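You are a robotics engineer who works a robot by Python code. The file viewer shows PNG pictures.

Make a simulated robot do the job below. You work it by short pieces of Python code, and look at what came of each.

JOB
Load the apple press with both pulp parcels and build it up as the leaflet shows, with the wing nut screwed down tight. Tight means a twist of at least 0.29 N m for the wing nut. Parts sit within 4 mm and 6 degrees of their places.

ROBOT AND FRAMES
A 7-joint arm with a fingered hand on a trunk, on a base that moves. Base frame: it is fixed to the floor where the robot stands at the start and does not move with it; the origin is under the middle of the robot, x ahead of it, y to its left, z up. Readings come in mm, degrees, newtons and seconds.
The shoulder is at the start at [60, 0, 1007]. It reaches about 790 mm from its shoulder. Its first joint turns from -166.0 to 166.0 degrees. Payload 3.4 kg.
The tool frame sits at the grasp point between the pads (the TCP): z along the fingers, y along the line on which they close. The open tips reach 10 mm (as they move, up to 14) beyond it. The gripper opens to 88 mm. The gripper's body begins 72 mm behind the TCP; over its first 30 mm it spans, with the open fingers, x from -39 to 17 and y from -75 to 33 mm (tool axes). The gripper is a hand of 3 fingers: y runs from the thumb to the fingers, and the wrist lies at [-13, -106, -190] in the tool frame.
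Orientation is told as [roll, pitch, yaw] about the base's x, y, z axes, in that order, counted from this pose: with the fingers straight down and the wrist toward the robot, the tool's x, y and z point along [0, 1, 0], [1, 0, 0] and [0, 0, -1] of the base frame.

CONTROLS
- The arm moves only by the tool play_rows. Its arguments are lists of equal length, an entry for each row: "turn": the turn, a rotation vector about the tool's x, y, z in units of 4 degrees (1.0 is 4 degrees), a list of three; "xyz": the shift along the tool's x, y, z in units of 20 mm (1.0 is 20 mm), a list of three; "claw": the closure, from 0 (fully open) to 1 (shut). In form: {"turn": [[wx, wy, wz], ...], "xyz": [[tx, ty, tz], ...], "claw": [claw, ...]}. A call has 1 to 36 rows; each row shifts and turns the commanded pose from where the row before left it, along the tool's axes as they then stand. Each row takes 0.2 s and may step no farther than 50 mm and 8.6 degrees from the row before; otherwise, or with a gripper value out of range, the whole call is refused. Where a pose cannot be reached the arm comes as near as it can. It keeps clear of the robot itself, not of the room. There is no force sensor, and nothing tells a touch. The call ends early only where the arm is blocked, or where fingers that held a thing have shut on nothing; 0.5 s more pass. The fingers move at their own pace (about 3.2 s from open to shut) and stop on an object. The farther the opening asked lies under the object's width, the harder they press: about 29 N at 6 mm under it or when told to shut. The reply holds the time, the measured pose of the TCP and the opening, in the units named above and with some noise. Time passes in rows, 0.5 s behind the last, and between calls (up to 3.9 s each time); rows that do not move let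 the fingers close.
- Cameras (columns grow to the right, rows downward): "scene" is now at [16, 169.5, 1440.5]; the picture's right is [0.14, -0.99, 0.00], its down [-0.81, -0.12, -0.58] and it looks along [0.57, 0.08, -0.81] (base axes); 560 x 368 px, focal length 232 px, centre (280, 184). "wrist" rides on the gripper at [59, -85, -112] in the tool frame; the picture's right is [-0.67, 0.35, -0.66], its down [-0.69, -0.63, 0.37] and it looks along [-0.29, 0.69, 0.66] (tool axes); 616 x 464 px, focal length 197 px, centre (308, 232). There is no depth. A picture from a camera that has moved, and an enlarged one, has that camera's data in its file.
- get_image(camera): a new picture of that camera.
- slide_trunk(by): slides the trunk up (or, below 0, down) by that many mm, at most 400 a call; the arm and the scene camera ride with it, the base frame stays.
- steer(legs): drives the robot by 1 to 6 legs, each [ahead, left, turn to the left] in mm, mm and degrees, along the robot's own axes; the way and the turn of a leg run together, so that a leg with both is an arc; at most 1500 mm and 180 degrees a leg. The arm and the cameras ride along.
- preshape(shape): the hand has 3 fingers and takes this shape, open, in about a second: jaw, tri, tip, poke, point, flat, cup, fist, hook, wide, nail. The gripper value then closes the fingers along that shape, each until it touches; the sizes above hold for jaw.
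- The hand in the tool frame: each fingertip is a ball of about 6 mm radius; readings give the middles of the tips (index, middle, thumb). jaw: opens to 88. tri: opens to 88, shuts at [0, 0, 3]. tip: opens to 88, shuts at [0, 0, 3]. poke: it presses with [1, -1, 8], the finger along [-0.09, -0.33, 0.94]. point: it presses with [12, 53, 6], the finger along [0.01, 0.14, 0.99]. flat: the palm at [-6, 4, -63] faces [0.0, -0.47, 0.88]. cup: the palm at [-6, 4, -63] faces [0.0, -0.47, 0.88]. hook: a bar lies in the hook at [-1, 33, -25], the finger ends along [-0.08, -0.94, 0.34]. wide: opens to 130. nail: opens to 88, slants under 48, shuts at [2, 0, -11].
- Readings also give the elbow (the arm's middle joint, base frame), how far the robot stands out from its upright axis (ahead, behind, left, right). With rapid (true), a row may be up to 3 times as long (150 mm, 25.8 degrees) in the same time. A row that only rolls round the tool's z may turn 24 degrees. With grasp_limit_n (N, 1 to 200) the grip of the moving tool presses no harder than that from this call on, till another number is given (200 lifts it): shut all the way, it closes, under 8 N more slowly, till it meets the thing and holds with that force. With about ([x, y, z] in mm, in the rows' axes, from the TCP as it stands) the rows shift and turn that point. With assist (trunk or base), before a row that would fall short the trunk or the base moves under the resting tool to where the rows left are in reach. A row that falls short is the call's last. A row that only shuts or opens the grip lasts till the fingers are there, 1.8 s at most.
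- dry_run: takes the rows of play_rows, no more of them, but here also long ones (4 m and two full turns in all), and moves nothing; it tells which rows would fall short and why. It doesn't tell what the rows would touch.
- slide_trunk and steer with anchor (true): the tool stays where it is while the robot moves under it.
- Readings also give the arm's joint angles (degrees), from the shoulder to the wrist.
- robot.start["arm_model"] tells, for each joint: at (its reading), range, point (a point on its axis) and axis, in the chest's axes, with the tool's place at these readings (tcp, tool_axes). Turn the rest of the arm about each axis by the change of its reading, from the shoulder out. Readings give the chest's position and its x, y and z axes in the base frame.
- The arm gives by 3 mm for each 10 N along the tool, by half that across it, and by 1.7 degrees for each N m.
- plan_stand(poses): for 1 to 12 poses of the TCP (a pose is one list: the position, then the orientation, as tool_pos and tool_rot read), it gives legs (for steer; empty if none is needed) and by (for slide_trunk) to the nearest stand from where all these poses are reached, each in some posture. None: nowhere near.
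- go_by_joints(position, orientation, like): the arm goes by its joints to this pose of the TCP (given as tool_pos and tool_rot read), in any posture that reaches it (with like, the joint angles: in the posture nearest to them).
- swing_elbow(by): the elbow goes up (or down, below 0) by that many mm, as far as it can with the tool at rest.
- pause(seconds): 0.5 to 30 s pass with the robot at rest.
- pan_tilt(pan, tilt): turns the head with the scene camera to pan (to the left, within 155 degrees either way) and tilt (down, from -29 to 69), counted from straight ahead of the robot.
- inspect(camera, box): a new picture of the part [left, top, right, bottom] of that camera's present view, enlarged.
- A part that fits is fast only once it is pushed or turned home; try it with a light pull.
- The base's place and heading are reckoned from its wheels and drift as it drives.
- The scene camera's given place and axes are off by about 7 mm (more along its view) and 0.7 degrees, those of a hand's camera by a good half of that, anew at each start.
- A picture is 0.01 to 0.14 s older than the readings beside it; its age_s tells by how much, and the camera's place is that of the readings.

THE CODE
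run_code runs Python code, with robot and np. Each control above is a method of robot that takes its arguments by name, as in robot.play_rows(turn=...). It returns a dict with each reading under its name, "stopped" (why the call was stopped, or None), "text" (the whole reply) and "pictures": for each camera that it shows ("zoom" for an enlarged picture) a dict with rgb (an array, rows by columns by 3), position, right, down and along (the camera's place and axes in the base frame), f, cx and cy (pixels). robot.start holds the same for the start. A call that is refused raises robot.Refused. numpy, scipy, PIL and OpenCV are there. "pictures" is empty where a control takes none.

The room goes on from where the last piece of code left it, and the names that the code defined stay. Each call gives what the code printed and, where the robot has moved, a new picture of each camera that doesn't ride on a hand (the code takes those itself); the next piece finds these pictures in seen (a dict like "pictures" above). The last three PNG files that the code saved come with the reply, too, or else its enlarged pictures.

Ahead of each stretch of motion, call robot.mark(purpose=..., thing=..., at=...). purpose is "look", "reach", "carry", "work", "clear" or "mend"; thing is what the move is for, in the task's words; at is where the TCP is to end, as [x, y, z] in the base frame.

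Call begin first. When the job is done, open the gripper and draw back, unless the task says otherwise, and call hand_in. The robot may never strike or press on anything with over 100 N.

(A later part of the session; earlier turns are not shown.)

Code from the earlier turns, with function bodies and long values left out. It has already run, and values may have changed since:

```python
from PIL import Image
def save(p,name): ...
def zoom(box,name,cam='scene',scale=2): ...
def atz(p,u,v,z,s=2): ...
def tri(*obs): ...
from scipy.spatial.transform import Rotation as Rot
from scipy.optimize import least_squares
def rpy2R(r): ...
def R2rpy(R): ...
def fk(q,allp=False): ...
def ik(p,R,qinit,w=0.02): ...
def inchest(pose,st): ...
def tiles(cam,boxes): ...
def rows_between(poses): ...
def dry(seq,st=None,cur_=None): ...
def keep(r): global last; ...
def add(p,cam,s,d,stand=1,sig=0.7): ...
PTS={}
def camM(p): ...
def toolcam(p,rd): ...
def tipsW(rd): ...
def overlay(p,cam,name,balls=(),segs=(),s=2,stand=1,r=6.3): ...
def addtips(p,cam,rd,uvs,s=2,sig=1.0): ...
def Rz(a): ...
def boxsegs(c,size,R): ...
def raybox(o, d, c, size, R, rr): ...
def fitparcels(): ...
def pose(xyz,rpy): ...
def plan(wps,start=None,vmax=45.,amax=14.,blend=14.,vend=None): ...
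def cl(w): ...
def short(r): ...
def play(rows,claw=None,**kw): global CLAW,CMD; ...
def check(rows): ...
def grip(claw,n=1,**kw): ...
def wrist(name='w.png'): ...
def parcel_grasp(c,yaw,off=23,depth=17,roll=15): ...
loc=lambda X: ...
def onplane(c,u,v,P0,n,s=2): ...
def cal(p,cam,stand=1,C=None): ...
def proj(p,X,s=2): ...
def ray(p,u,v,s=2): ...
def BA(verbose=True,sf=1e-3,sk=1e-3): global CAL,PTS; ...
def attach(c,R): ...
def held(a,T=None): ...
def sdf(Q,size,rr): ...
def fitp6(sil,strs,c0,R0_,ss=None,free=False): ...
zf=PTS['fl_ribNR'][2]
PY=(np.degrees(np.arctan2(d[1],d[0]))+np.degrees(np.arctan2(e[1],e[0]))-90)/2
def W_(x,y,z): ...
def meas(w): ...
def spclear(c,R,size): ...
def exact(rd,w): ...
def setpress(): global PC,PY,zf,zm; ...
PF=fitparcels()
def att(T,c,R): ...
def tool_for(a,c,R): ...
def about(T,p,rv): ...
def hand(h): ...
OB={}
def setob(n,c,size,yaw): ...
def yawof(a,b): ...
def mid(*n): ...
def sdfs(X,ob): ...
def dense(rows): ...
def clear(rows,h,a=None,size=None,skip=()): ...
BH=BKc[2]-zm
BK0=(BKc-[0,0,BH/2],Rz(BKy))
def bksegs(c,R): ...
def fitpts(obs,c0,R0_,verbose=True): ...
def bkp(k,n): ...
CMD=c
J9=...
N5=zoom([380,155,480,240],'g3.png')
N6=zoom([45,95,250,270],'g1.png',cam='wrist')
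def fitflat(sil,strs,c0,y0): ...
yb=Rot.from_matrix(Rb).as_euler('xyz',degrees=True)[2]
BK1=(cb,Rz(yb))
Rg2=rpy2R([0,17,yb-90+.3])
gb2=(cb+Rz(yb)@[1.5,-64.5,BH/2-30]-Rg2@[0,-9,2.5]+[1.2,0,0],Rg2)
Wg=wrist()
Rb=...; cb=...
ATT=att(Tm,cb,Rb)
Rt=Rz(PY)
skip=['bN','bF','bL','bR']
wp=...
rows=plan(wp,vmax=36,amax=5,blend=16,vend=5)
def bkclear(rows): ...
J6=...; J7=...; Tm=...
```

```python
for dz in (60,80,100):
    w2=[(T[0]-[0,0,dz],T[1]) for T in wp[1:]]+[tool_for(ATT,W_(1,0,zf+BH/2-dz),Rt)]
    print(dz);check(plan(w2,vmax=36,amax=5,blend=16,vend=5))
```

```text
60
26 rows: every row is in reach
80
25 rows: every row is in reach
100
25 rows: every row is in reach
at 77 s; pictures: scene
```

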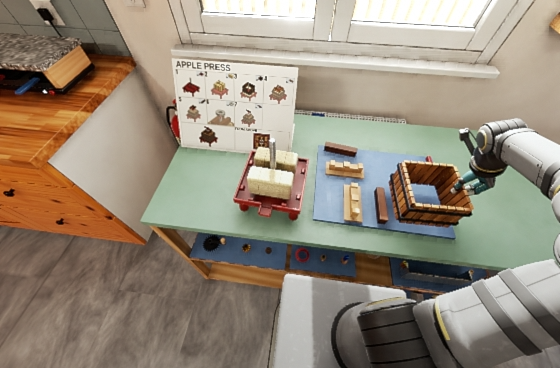

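```python
z0=J7['position'][2]
r=robot.slide_trunk(by=70);keep(r);short(r)
dz=robot.get_image(camera='scene')['pictures']['scene']['position'][2]-z0;CMD=(CMD[0]+[0,0,dz],CMD[1])
w=robot.get_image(camera='wrist')['pictures']['wrist'];print(dz,meas(w)[0]-CMD[0])
rows=plan(wp[1:],vmax=36,amax=5,blend=16,vend=5);clear(rows,9,skip=skip)
if bkclear(rows)>10 and check(rows):
    play(rows)
    J6=zoom([0,130,450,464],'g1.png',cam='wrist');J7=zoom([228,130,328,225],'g2.png');Tm=meas(J6);print(Tm[0],R2rpy(Tm[1]),loc(held(ATT,Tm)[0]))
```

```text
stopped None t 78.4 pos [676.4, 127.2, 965.6] rot [-0.3, 17.0, -82.4] w 3.9 tips [[4.9, 7.8, 4.5], [-8.8, 5.3, 2.6], [5.4, -10.0, 2.8]] q [-107.0, -37.1, -123.1, 94.6, -55.2, 65.9, 90.8] chest z 1075.9
69.80000000000018 [ 0.7  0.7 -1.8]
hand {}
{'spindle': 24.6, 'p1': 13.2, 'p2': 13.1, 'leaflet': 164.6}
23 rows: every row is in reach
stopped None t 84.2 pos [627.1, 568.7, 997.6] rot [-0.4, 16.5, -88.4] w 3.1 tips [[5.0, 6.8, 4.7], [-11.1, 8.8, 2.9], [0.6, -10.3, 1.2]] q [-163.2, -52.4, -103.0, 85.4, -58.8, 101.7, 156.8] chest z 1076.1
   >> joints allow a turn about the tool's z of: [10.0, -290.0]
   cmd [625.9 568.3 998.5] [ -0.3  16.3 -88.2] err [ 1.2  0.4 -0.9] rows 23
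[626.6 567.9 997.5] [ -0.4  16.4 -88.3] [  1.7  -0.5 977.1]
at 84 s; pictures: scene, g1.png, g2.png
```

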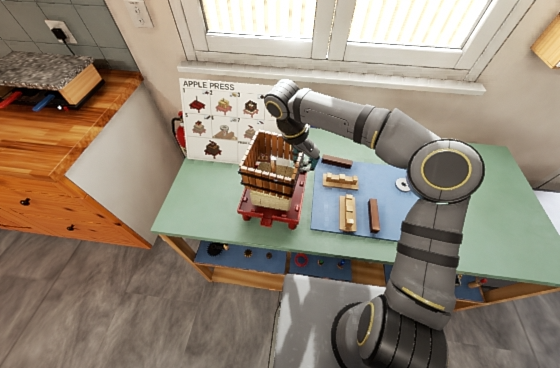

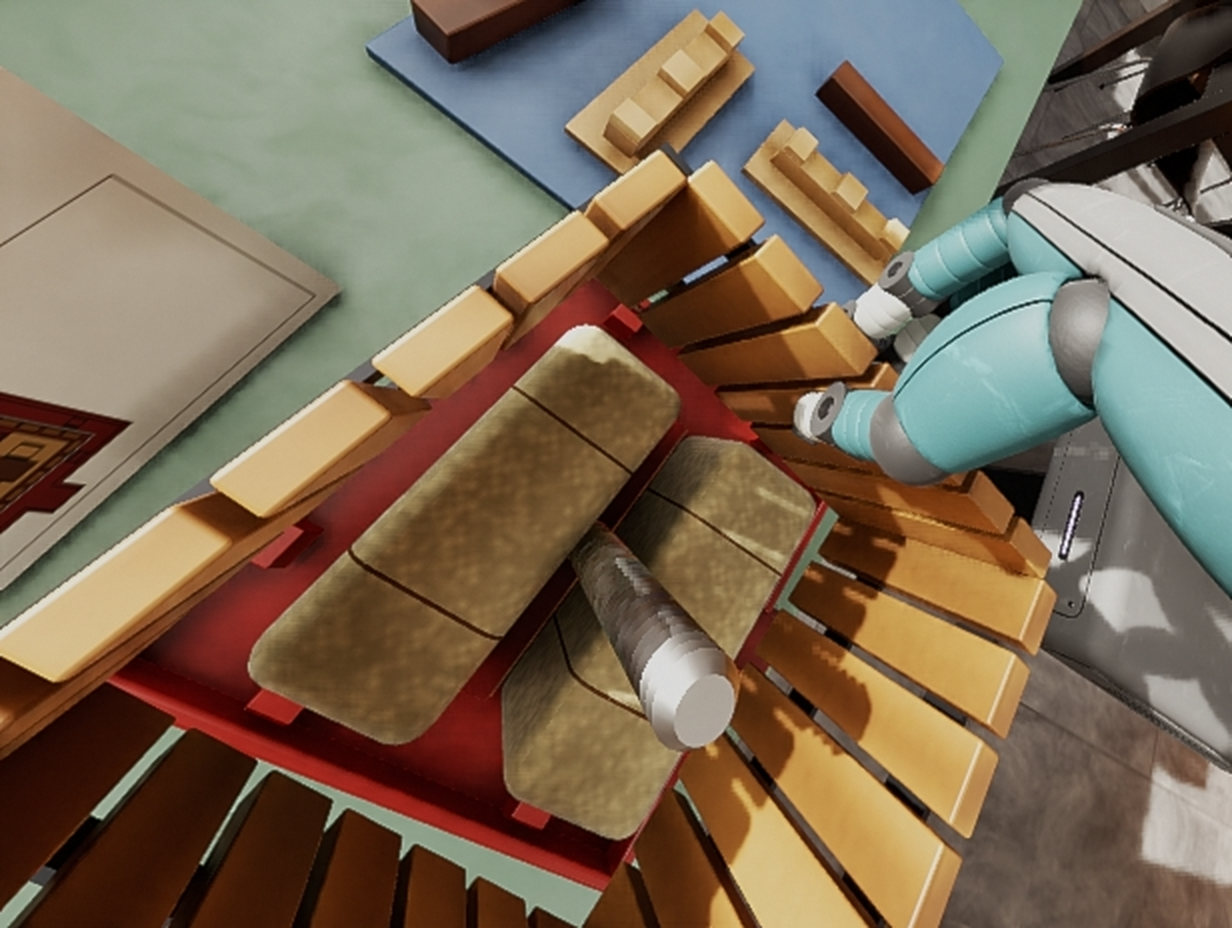

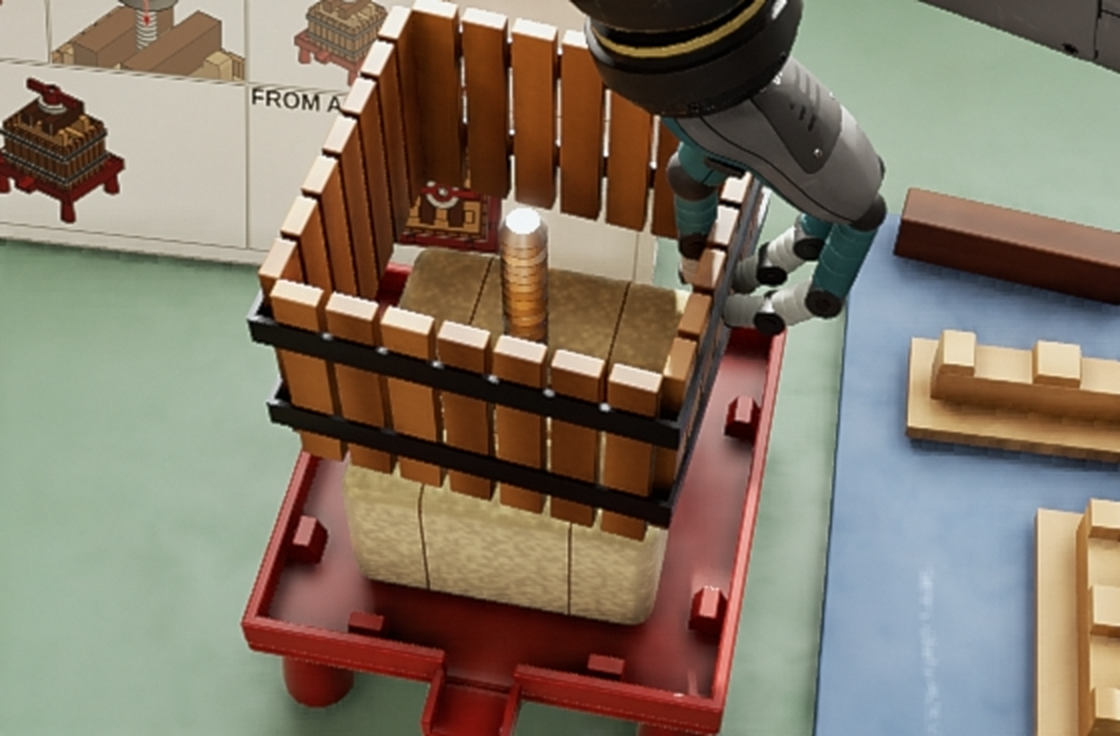

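```python
cb,Rb=fitpts([(J6,'w',2,[(bkp('h','FR'),(667,142)),(bkp('t','FR'),(688,179)),(bkp('t','NR'),(1042,578))]),
 (J7,'s',2,[(bkp('t','FL'),(413,9)),(bkp('t','NL'),(278,279)),(bkp('t','NR'),(663,374)),(bkp('h','NL'),(247,316)),(bkp('h','NR'),(682,428)),(bkp('g','NL'),(267,402)),(bkp('g','NR'),(672,510))])],*held(ATT,Tm))
print(loc(cb),PY,(tipsW(exact(last,J6))-cb)@Rb)
print(proj(cal(J6,'w'),PTS['sp_top']),proj(cal(J7,'s'),PTS['sp_top']))
fitflat([(J6,'w',2,[(310,588),(440,463),(540,360),(630,350),(660,378),(650,452),(540,590),(460,686),(290,701),(360,732)])],[],W_(38,0,876.5),PY+90)
fitflat([(J6,'w',2,[(770,462),(800,487),(560,820),(600,833),(760,610),(795,552),(504,740),(650,810)])],[],W_(-38,0,876.5),PY+90)
overlay(J6,'w','g1.png',segs=bksegs(cb,Rb)+[[cb+Rb@[a*68.3,b*68.3,-BH/2] for a,b in((1,1),(1,-1),(-1,-1),(-1,1),(1,1))]])
```

```text
c [627.8 643.  977.9] rpy [ 1.1 -1.  -1.7] res [0.8 1.  1.  0.5 0.3 1.1 0.4 0.9 0.6 0.2]
[  8.7   0.2 977.9] 3.7826663370658706 [[  6.5 -79.8  14.6]
 [ -9.4 -83.1  16.2]
 [  1.4 -64.5  22.6]]
[696.9 711.6] [523.2 220.7]
[38.8 -1.2  0. ] -1.6 0.67
[-38.2  -1.    0. ] 0.2 0.44
at 84 s; pictures: g1.png
```

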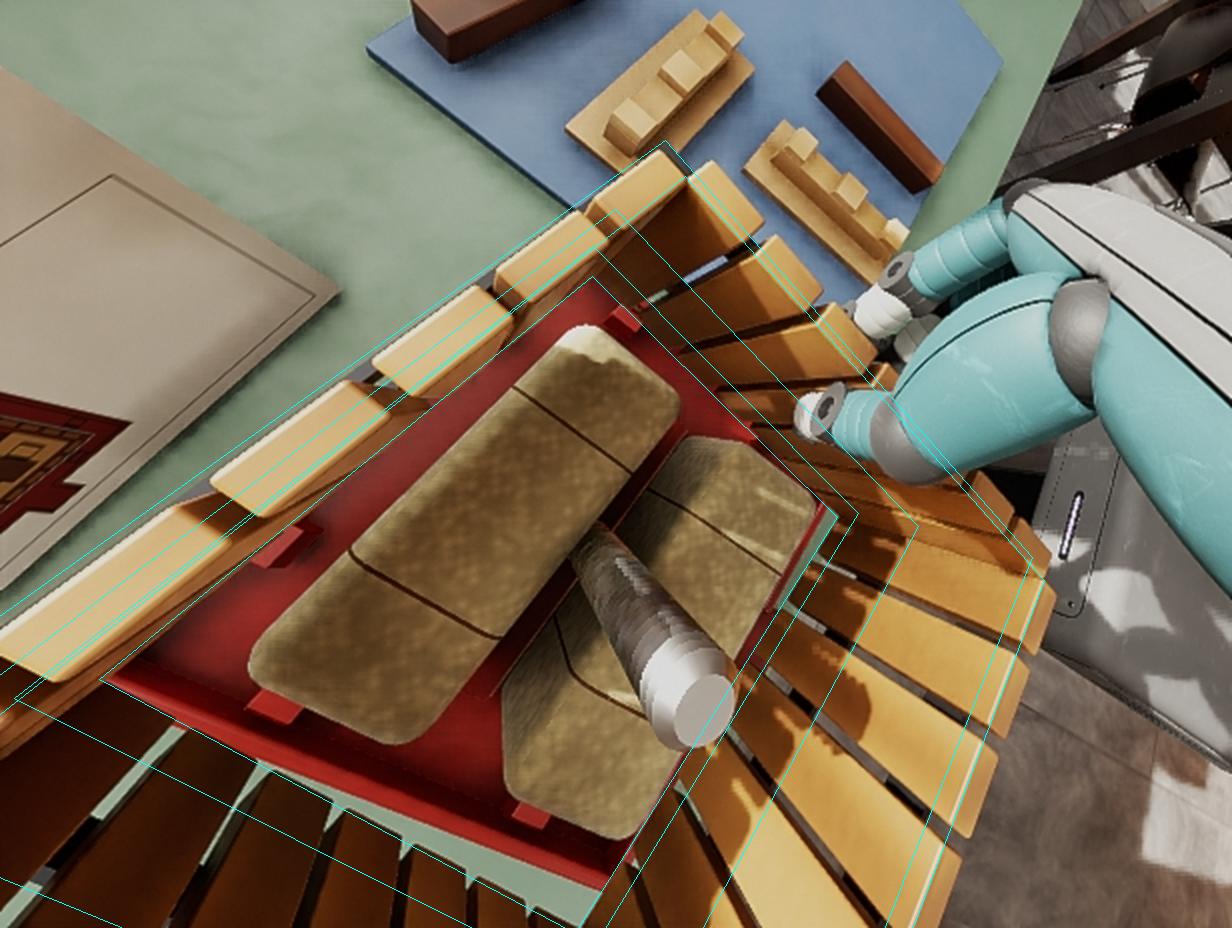

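```python
ATT=att(CMD,cb,Rb);ATTm=att(Tm,cb,Rb)
T1=tool_for(ATT,W_(0.8,-0.3,970),Rz(PY-0.3));T2=tool_for(ATT,W_(0.8,-0.3,zf+BH/2),Rz(PY-0.3))
if check(plan([T1,T2],vmax=12)):
    play(plan([T1],vmax=10,amax=4))
    J6=robot.inspect(camera='wrist',box=[0,130,450,464])['pictures']['zoom'];J7=robot.inspect(camera='scene',box=[228,130,328,225])['pictures']['zoom'];Tm=meas(J6);c,R=held(ATTm,Tm)
    print(loc(c),Rot.from_matrix(R).as_euler('xyz',degrees=True))
    sg=bksegs(c,R)[:3]+[[c+R@[a*68.3,b*68.3,-BH/2] for a,b in((1,1),(1,-1),(-1,-1),(-1,1),(1,1))]]
    overlay(J6,'w','g1.png',segs=sg);overlay(J7,'s','g2.png',segs=sg)
```

```text
10 rows: every row is in reach
stopped None t 85.7 pos [626.1, 568.2, 992.0] rot [-1.5, 15.0, -83.4] w 4.6 tips [[4.7, 5.8, 2.9], [-7.5, 8.9, 2.9], [-4.3, -9.8, 0.5]] q [-163.8, -53.0, -103.6, 85.9, -60.6, 101.8, 152.2] chest z 1076.1
   >> joints allow a turn about the tool's z of: [10.0, -270.0]
   cmd [625.2 567.9 992. ] [ -1.5  15.3 -83.3] err [ 0.9  0.3 -0. ] rows 5
[  1.7   0.5 970.1] [-0.3 -0.3  3.5]
at 86 s; pictures: scene, g1.png, g2.png
```

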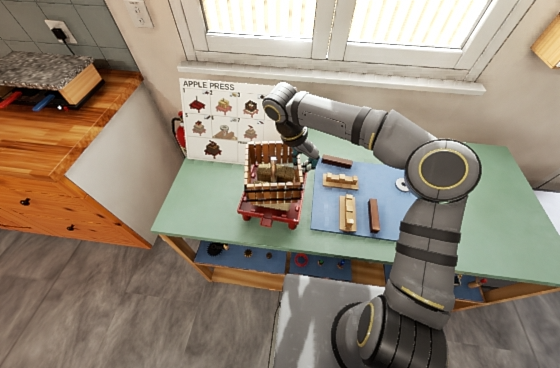

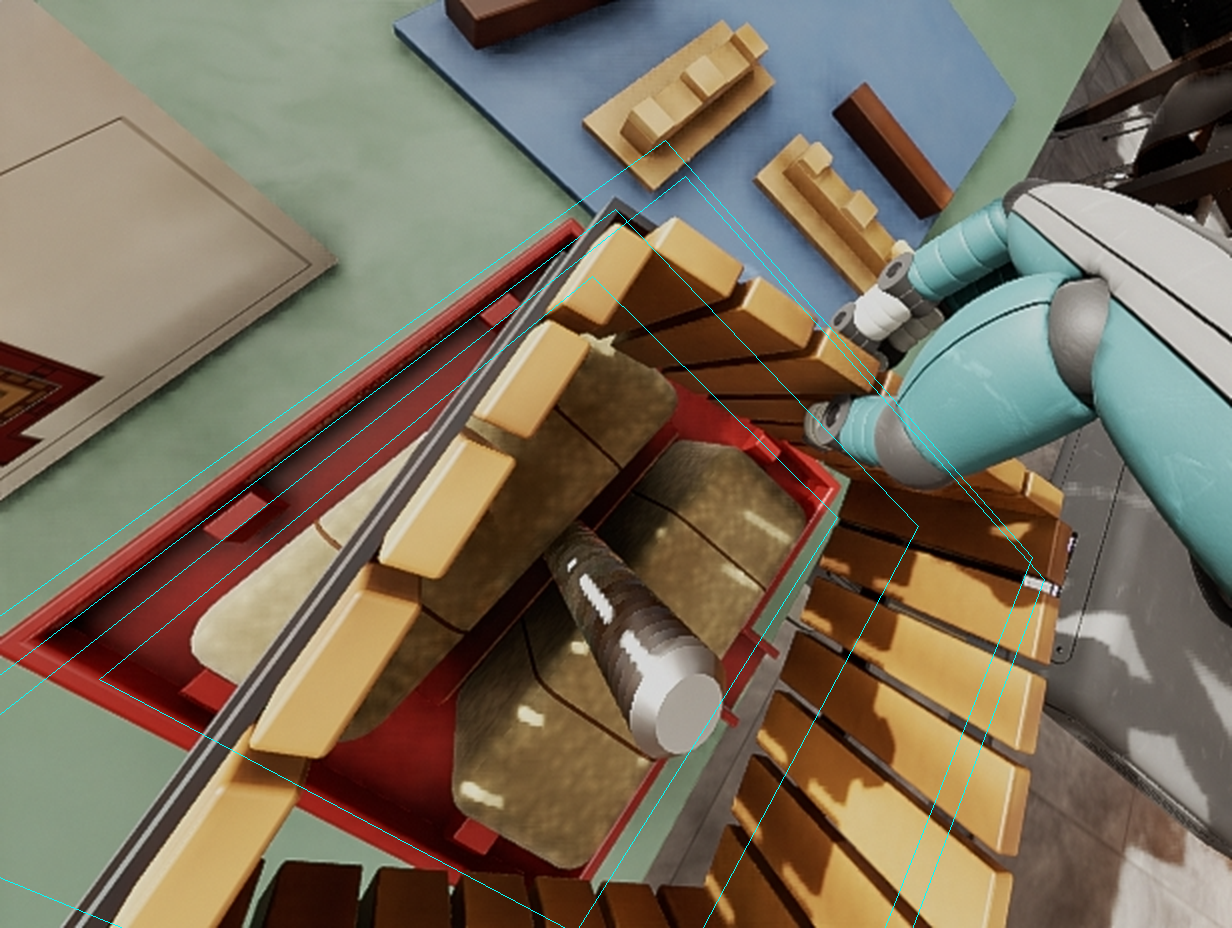

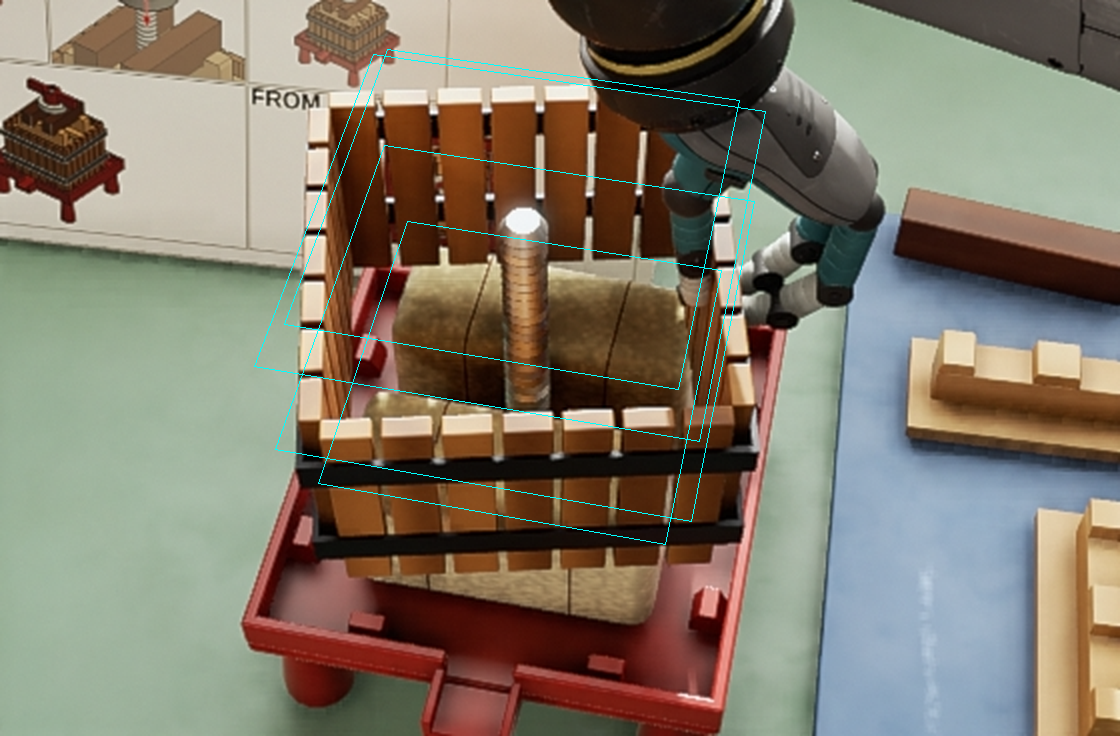

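```python
ims=[]
def snap(): 
    p=robot.inspect(camera='scene',box=[228,130,328,225])['pictures']['zoom'];ims.append(p['rgb'])
snap()
for i in range(5):
    r=robot.pause(seconds=0.5);keep(r);print(r['time_s'],r['gripper_width'],r['fingertips']);snap()
Image.fromarray(np.vstack([np.hstack(ims[:3]),np.hstack(ims[3:])])).save('g1.png')
```

```text
86.2 4.9 [[5.0, 5.7, 2.6], [-6.6, 9.6, 3.6], [-5.9, -9.9, 1.1]]
86.7 4.1 [[4.8, 5.8, 2.5], [-10.6, 8.6, 2.5], [-3.2, -10.6, 1.7]]
87.2 4.5 [[4.8, 5.8, 2.5], [-7.9, 7.0, 3.6], [0.5, -11.1, 2.4]]
87.8 4.5 [[4.8, 5.8, 2.5], [-6.8, 6.7, 3.7], [0.5, -11.1, 2.4]]
88.3 4.5 [[4.8, 5.8, 2.5], [-6.8, 6.7, 3.7], [0.5, -11.1, 2.4]]
at 88 s; pictures: scene, g1.png
```

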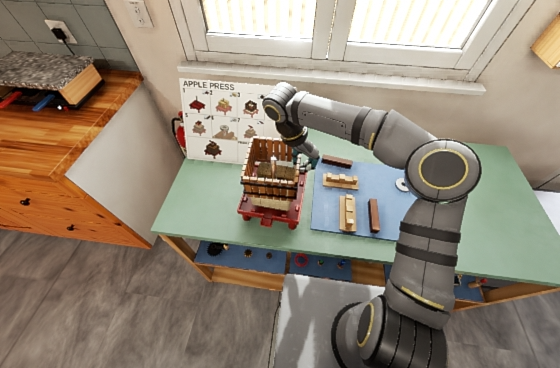

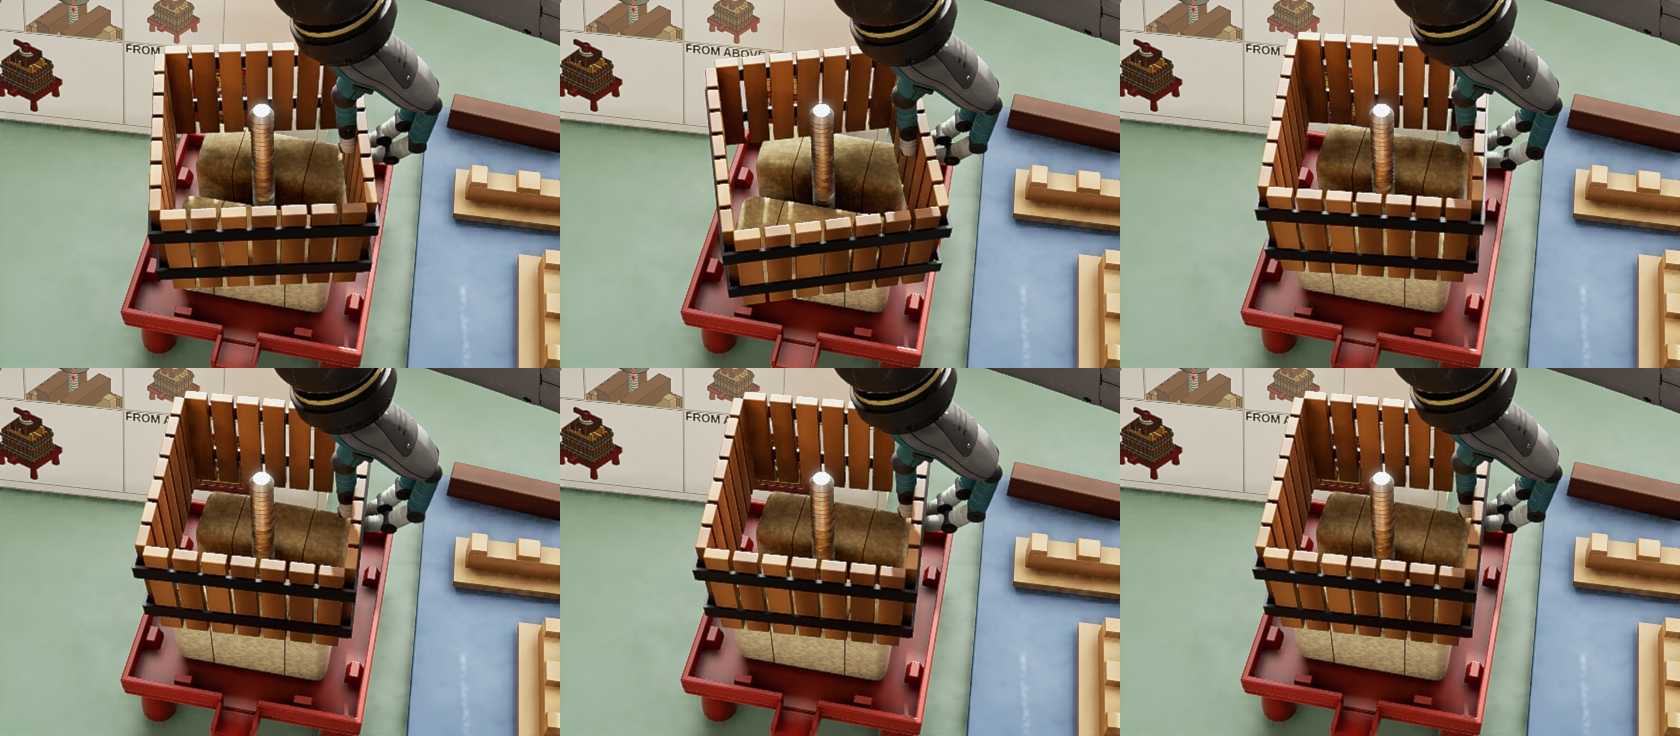

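```python
J6=zoom([0,130,450,464],'g1.png',cam='wrist');J7=zoom([228,130,328,225],'g2.png');Tm=meas(J6);print(Tm[0],R2rpy(Tm[1]))
```

```text
[626.7 568.4 991.6] [ -1.4  15.1 -83.3]
at 88 s; pictures: g1.png, g2.png
```

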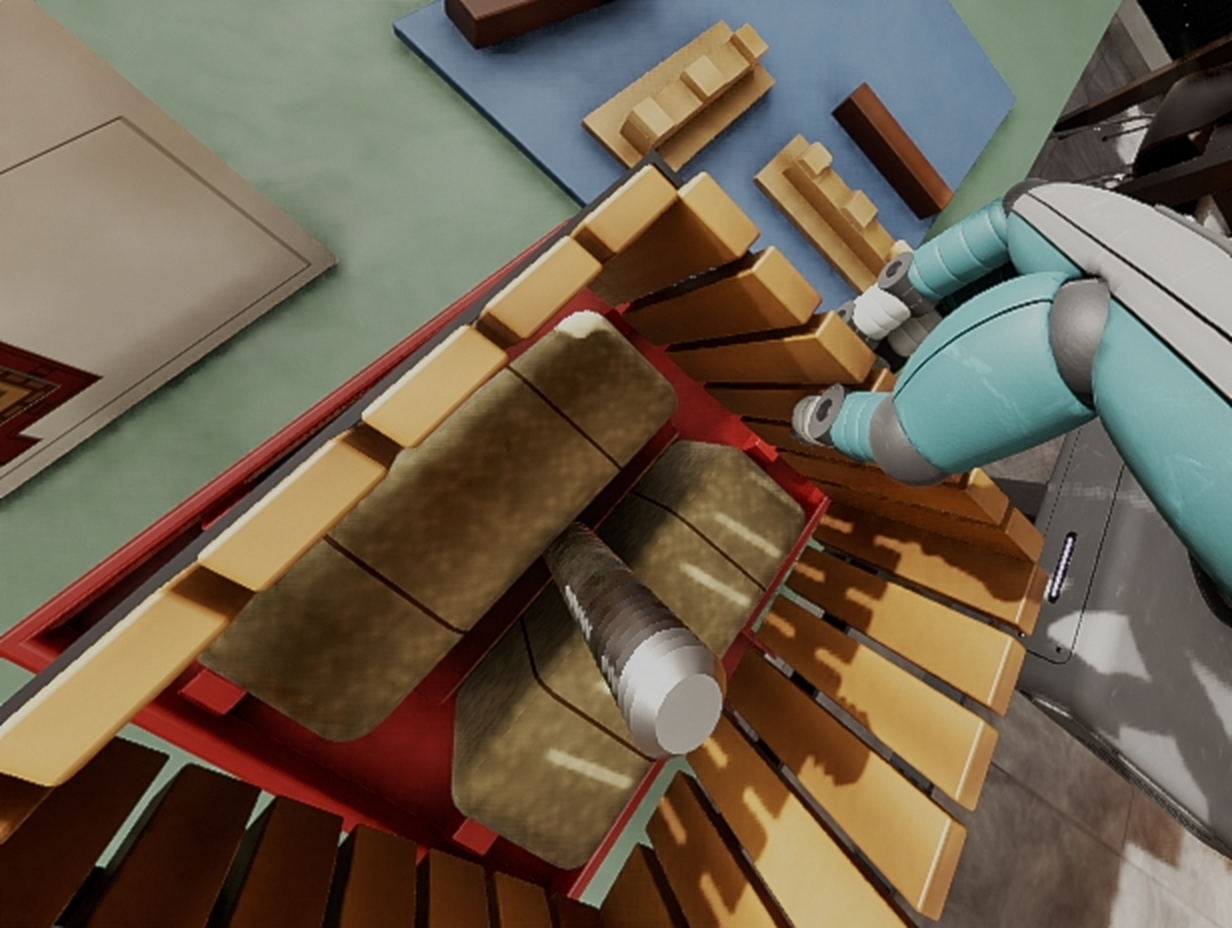

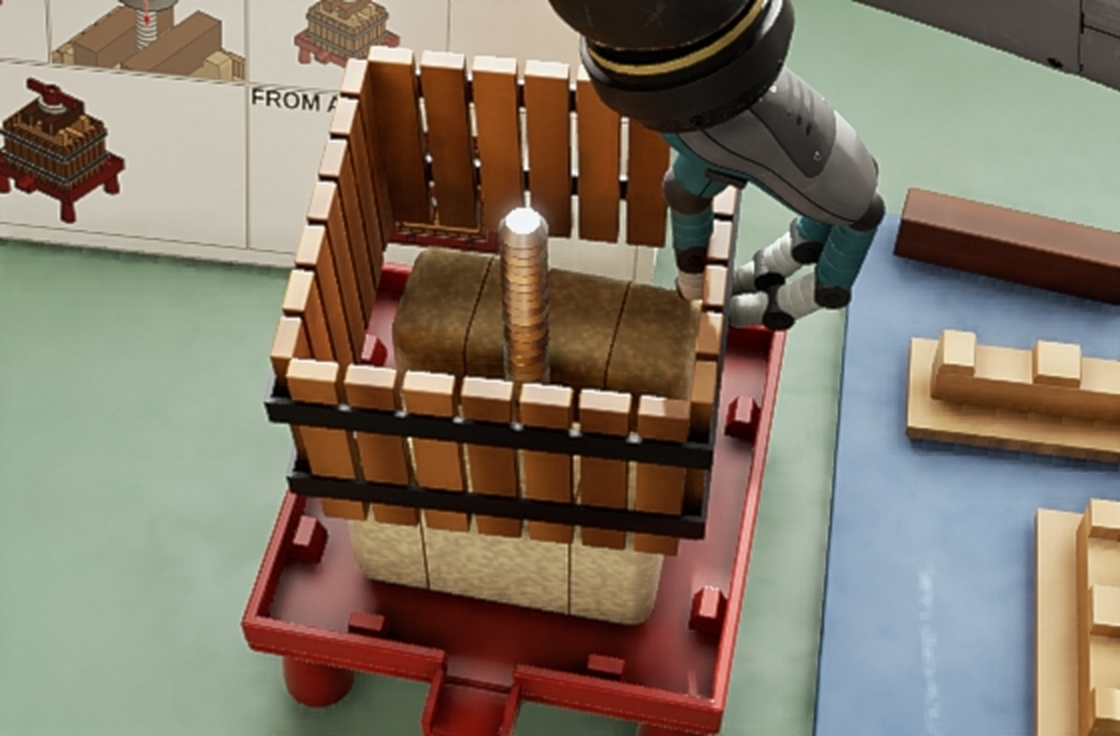

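```python
def bkb(n): return (68.3*(1 if n[0]=='F' else -1),68.3*(1 if n[1]=='L' else -1),-BH/2)
cb,Rb=fitpts([(J6,'w',2,[(bkp('h','FR'),(655,150)),(bkp('t','FR'),(677,191)),(bkp('t','NR'),(1035,564)),(bkb('NL'),(598,907)),(bkb('NR'),(829,499))]),
 (J7,'s',2,[(bkp('t','FL'),(368,60)),(bkp('t','NL'),(293,359)),(bkp('t','NR'),(689,401)),(bkp('h','NL'),(264,402)),(bkp('h','NR'),(715,451)),(bkp('g','NL'),(286,477)),(bkp('g','NR'),(706,522))])],*held(ATTm,Tm))
print(loc(cb),PY,(tipsW(exact(last,J6))-cb)@Rb,[loc(cb+Rb@bkb(n)) for n in('NL','NR','FL','FR')])
```

```text
c [617.8 642.8 969.2] rpy [-0.4 -3.6  7.6] res [1.3 0.4 1.  0.6 0.6 0.6 0.8 0.7 0.2 0.3 0.4 0.4]
[ -1.3   0.6 969.2] 3.7826663370658706 [[  4.9 -80.   17.5]
 [ -6.8 -80.5  17.1]
 [  1.1 -63.7  22.5]] [array([-70.6,  64.2, 914.3]), array([-61.6, -72.1, 915.3]), array([ 65.5,  73.2, 923. ]), array([ 74.4, -63.1, 924. ])]
at 88 s; pictures: none, as the robot has not moved
```

```python
ATT=att(CMD,cb,Rb);ATTm=att(Tm,cb,Rb)
T1=tool_for(ATT,W_(0.5,-0.3,966.5),Rz(PY-0.3));T2=tool_for(ATT,W_(0.5,-0.3,954),Rz(PY-0.3))
rows=plan([T1,T2],vmax=4.5,amax=1.2,blend=2,vend=3)
def bkview():
    global J6,J7,Tm
    J6=robot.inspect(camera='wrist',box=[0,130,450,464])['pictures']['zoom'];J7=robot.inspect(camera='scene',box=[225,135,325,232])['pictures']['zoom'];Tm=meas(J6);c,R=held(ATTm,Tm)
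    print(loc(c),Rot.from_matrix(R).as_euler('xyz',degrees=True))
    sg=bksegs(c,R)[:3]+[[c+R@[a*68.3,b*68.3,-BH/2] for a,b in((1,1),(1,-1),(-1,-1),(-1,1),(1,1))]]
    overlay(J6,'w','g1.png',segs=sg);overlay(J7,'s','g2.png',segs=sg)
if check(rows): play(rows);bkview()
```

```text
11 rows: every row is in reach
stopped None t 91.0 pos [625.8, 566.4, 977.3] rot [-5.4, 15.9, -88.2] w 3.9 tips [[5.0, 7.0, 2.8], [-9.8, 7.3, 2.2], [1.4, -11.1, 2.0]] q [-163.4, -59.9, -100.2, 83.6, -62.6, 105.7, 155.7] chest z 1076.1
   >> joints allow a turn about the tool's z of: [0.0, -280.0]
   cmd [623.1 566.7 976.4] [ -5.3  15.6 -88.4] err [ 2.7 -0.3  0.9] rows 11
[ -0.9  -0.5 956. ] [0.5 0.2 3.6]
at 91 s; pictures: scene, g1.png, g2.png
```

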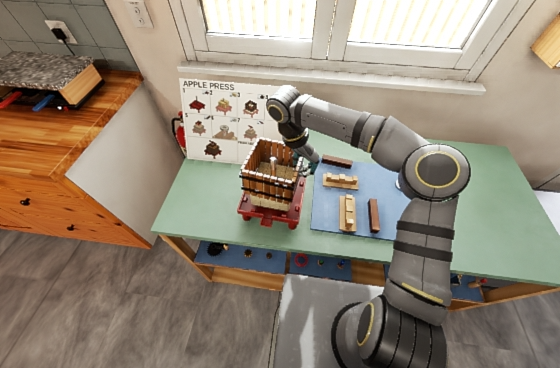

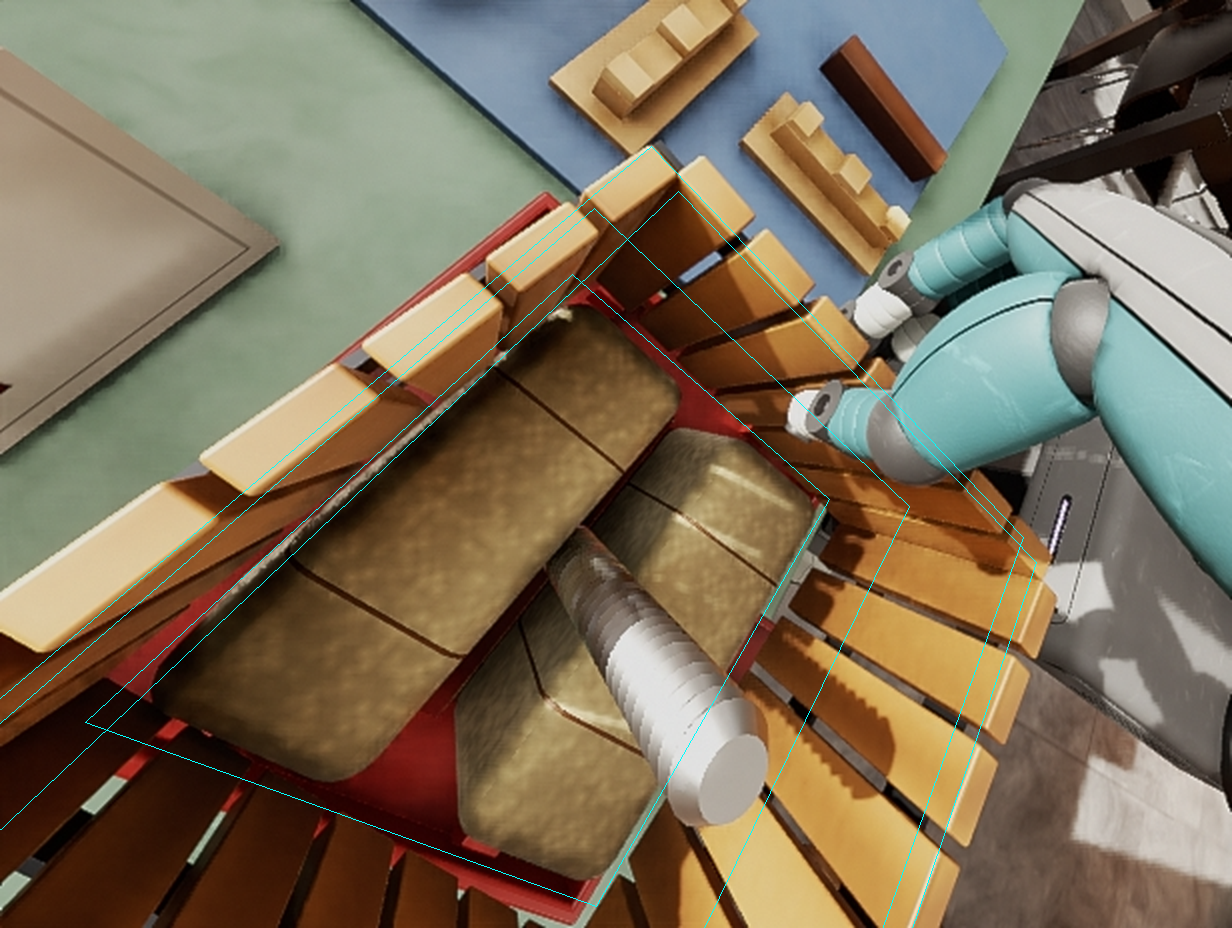

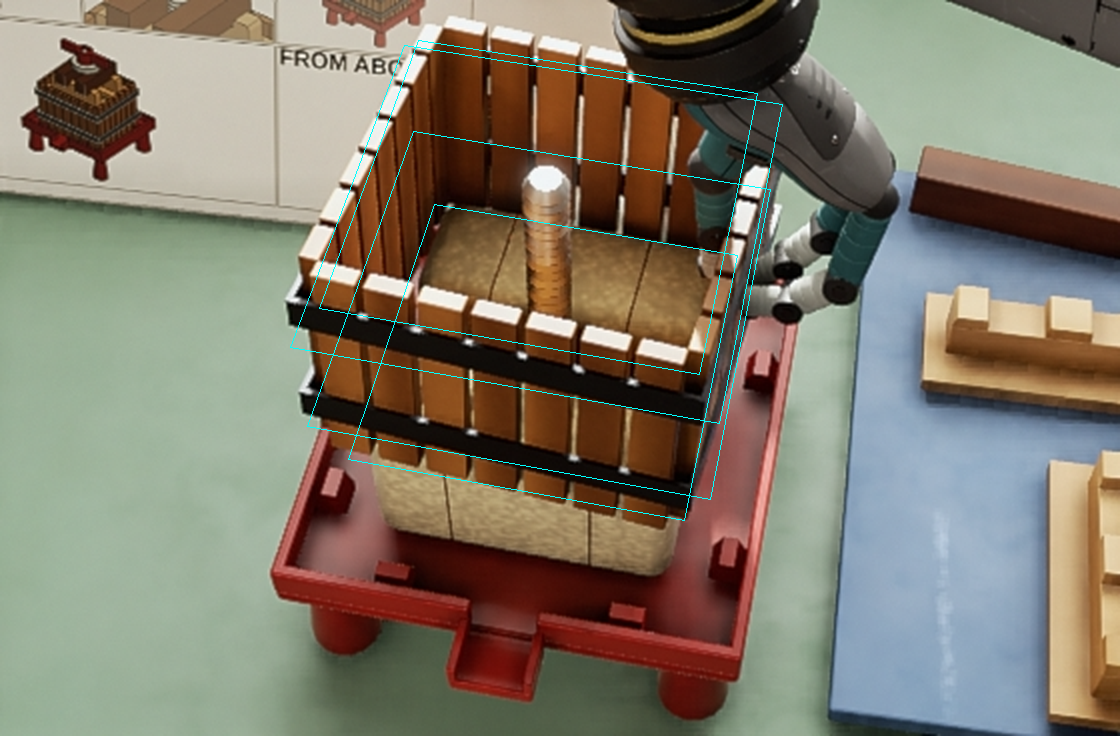

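```python
cb,Rb=fitpts([(J6,'w',2,[(bkp('h','FR'),(660,139)),(bkp('t','FR'),(677,175)),(bkp('t','NR'),(1044,580))]),
 (J7,'s',2,[(bkp('t','FL'),(444,27)),(bkp('t','NL'),(318,262)),(bkp('t','NR'),(687,348)),(bkp('h','NL'),(286,298)),(bkp('h','NR'),(706,402)),(bkp('g','NL'),(299,389)),(bkp('g','NR'),(693,492))])],*held(ATTm,Tm))
print(loc(cb),PY,(tipsW(exact(last,J6))-cb)@Rb,[loc(cb+Rb@bkb(n)) for n in('NL','NR','FL','FR')]);print(Tm[0],R2rpy(Tm[1]))
a=att(Tm,cb,Rb);print('tool rpy for level',R2rpy(tool_for(a,W_(0,0,960),Rz(PY))[1]))
```

```text
c [622.7 641.8 956.7] rpy [ 0.7  5.7 -1.1] res [0.4 1.4 0.5 0.7 0.8 1.  0.5 0.6 0.8 0.3]
[  3.5  -0.6 956.7] 3.7826663370658706 [[  5.7 -80.6  17. ]
 [ -9.  -82.2  17.4]
 [  0.8 -63.6  22.4]] [array([-63.3,  74.1, 914.3]), array([-75. , -62. , 912.8]), array([ 72.2,  62.7, 900.8]), array([ 60.5, -73.4, 899.3])]
[623.5 566.6 977.2] [ -5.3  15.8 -88.3]
tool rpy for level [  0.5  14.8 -81.8]
at 91 s; pictures: none, as the robot has not moved
```

```python
tipT=np.array([1.4,-11.1,2.0])
def bkpose(rpy,zc,x=0.5,y=-0.3):
    R=rpy2R(rpy);return (W_(x+0.8,y-63.6,zc+22.4)-R@tipT-[0.5,0,0],R)
T1=(CMD[0]+[0.5,0,0],rpy2R([-4.5,15.3,-83.5]));T2=bkpose([-0.7,15.2,-83.5],952);T3=bkpose([-0.7,15.2,-83.8],938)
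print(T2[0])
rows=plan([T1,T2,T3],vmax=6,amax=2,blend=3,vend=4)
ATTm=att(T3,W_(0,0,938),Rz(PY))
if check(rows): play(rows);bkview()
```

```text
[624.1 567.2 973.4]
12 rows: every row is in reach
stopped None t 93.8 pos [625.3, 566.1, 959.9] rot [-0.9, 15.3, -83.7] w 3.9 tips [[5.0, 7.0, 2.8], [-9.8, 7.3, 2.2], [-0.6, -10.4, 1.7]] q [-162.9, -56.5, -103.9, 89.7, -63.8, 98.7, 155.9] chest z 1076.5
   >> joints allow a turn about the tool's z of: [10.0, -280.0]
   cmd [624.  567.2 959.4] [ -0.7  15.2 -83.8] err [ 1.3 -1.1  0.5] rows 12
[  0.7  -1.9 937.5] [0.1 0.1 3.9]
at 94 s; pictures: scene, g1.png, g2.png
```

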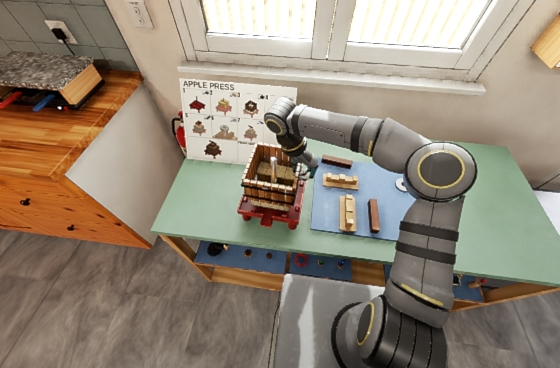

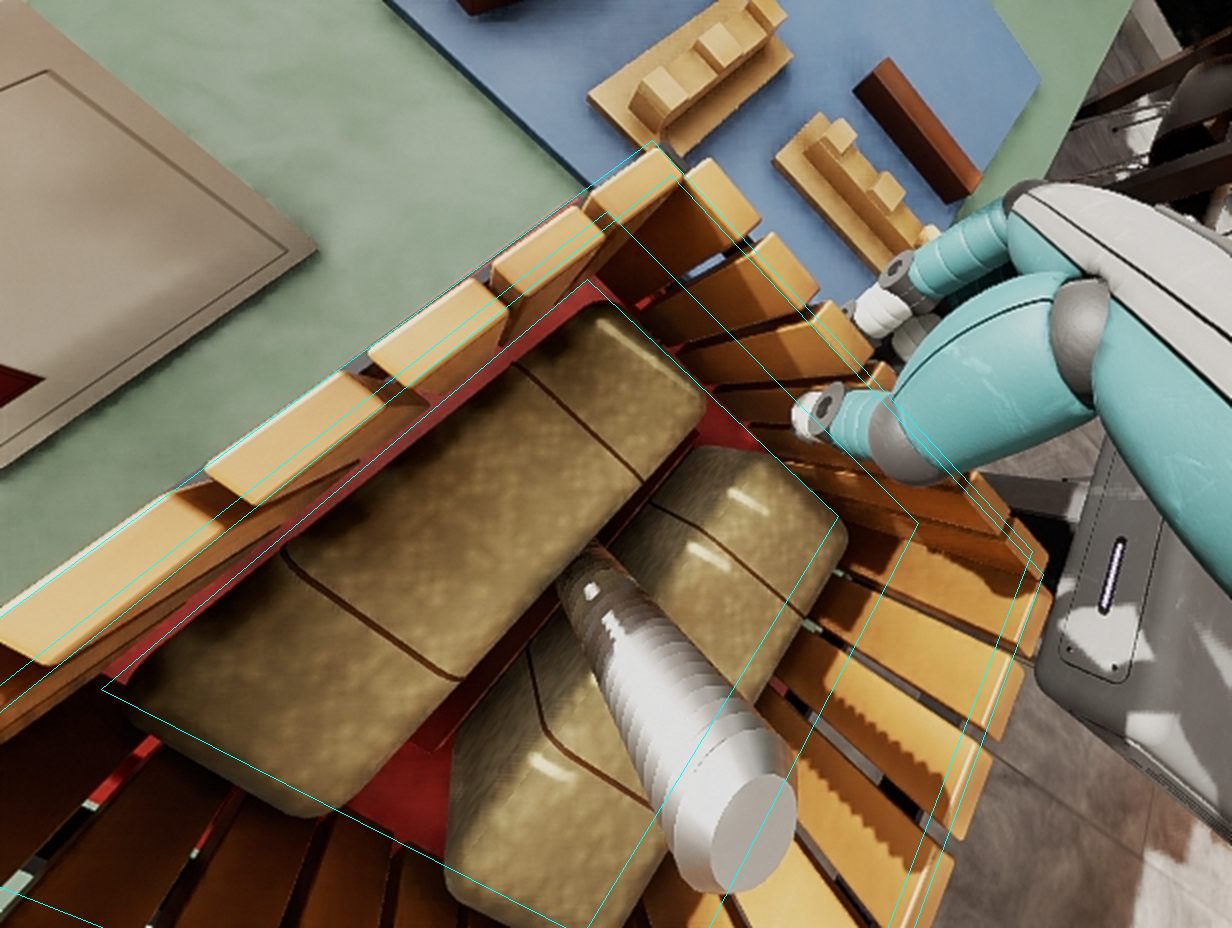

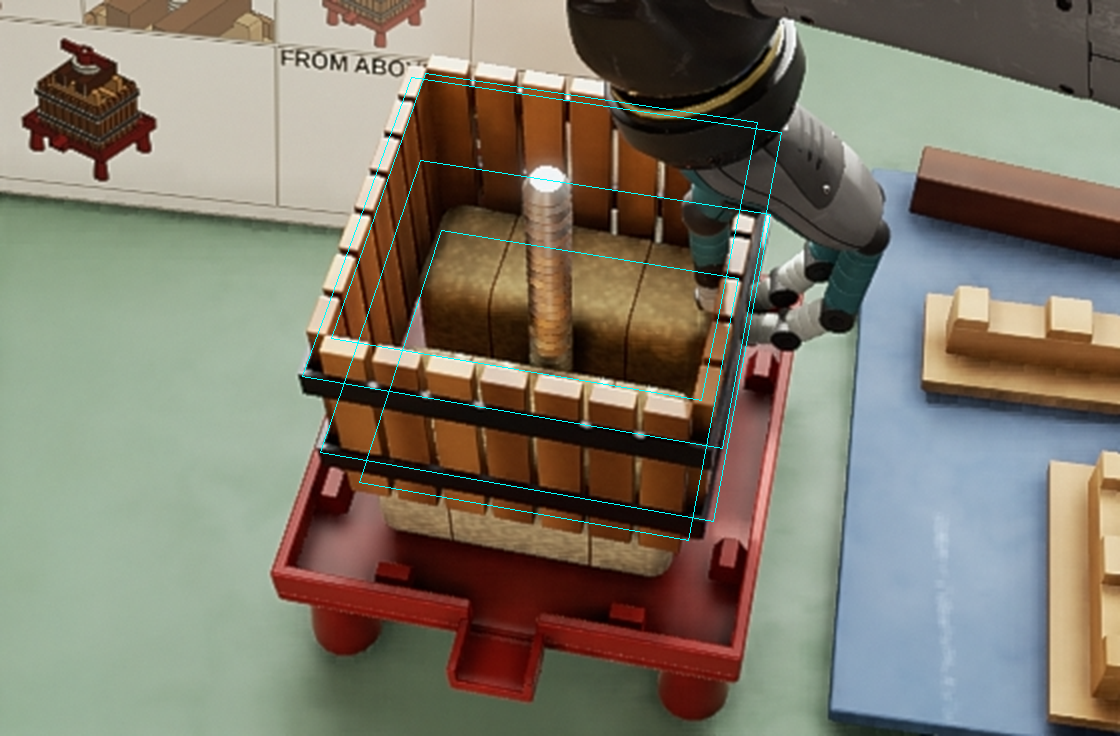

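```python
T4=(CMD[0]+[-0.3,0.8,889.6-937.5],CMD[1])
rows=plan([T4],vmax=8,amax=3,vend=1.5);clear(rows,9,skip=skip)
if check(rows): play(rows);bkview()
```

```text
hand {'spindle': (19.5, 'row', 8, 'ball', 21), 'p1': (6.4, 'row', 7, 'ball', 10), 'p2': (0.9, 'row', 8, 'ball', 10)}
9 rows: every row is in reach
stopped None t 95.9 pos [622.4, 567.8, 914.2] rot [-0.7, 15.4, -83.8] w 4.0 tips [[5.0, 7.0, 2.8], [-9.8, 7.3, 2.2], [-1.5, -9.8, 3.0]] q [-163.5, -61.1, -106.9, 92.3, -67.7, 94.4, 158.9] chest z 1076.2
   >> joints allow a turn about the tool's z of: [10.0, -130.0]
   cmd [623.7 568.  911.5] [ -0.7  15.2 -83.8] err [-1.3 -0.2  2.7] rows 9
[ -1.7  -1.3 892.6] [0.2 0.1 3.8]
at 96 s; pictures: scene, g1.png, g2.png
```

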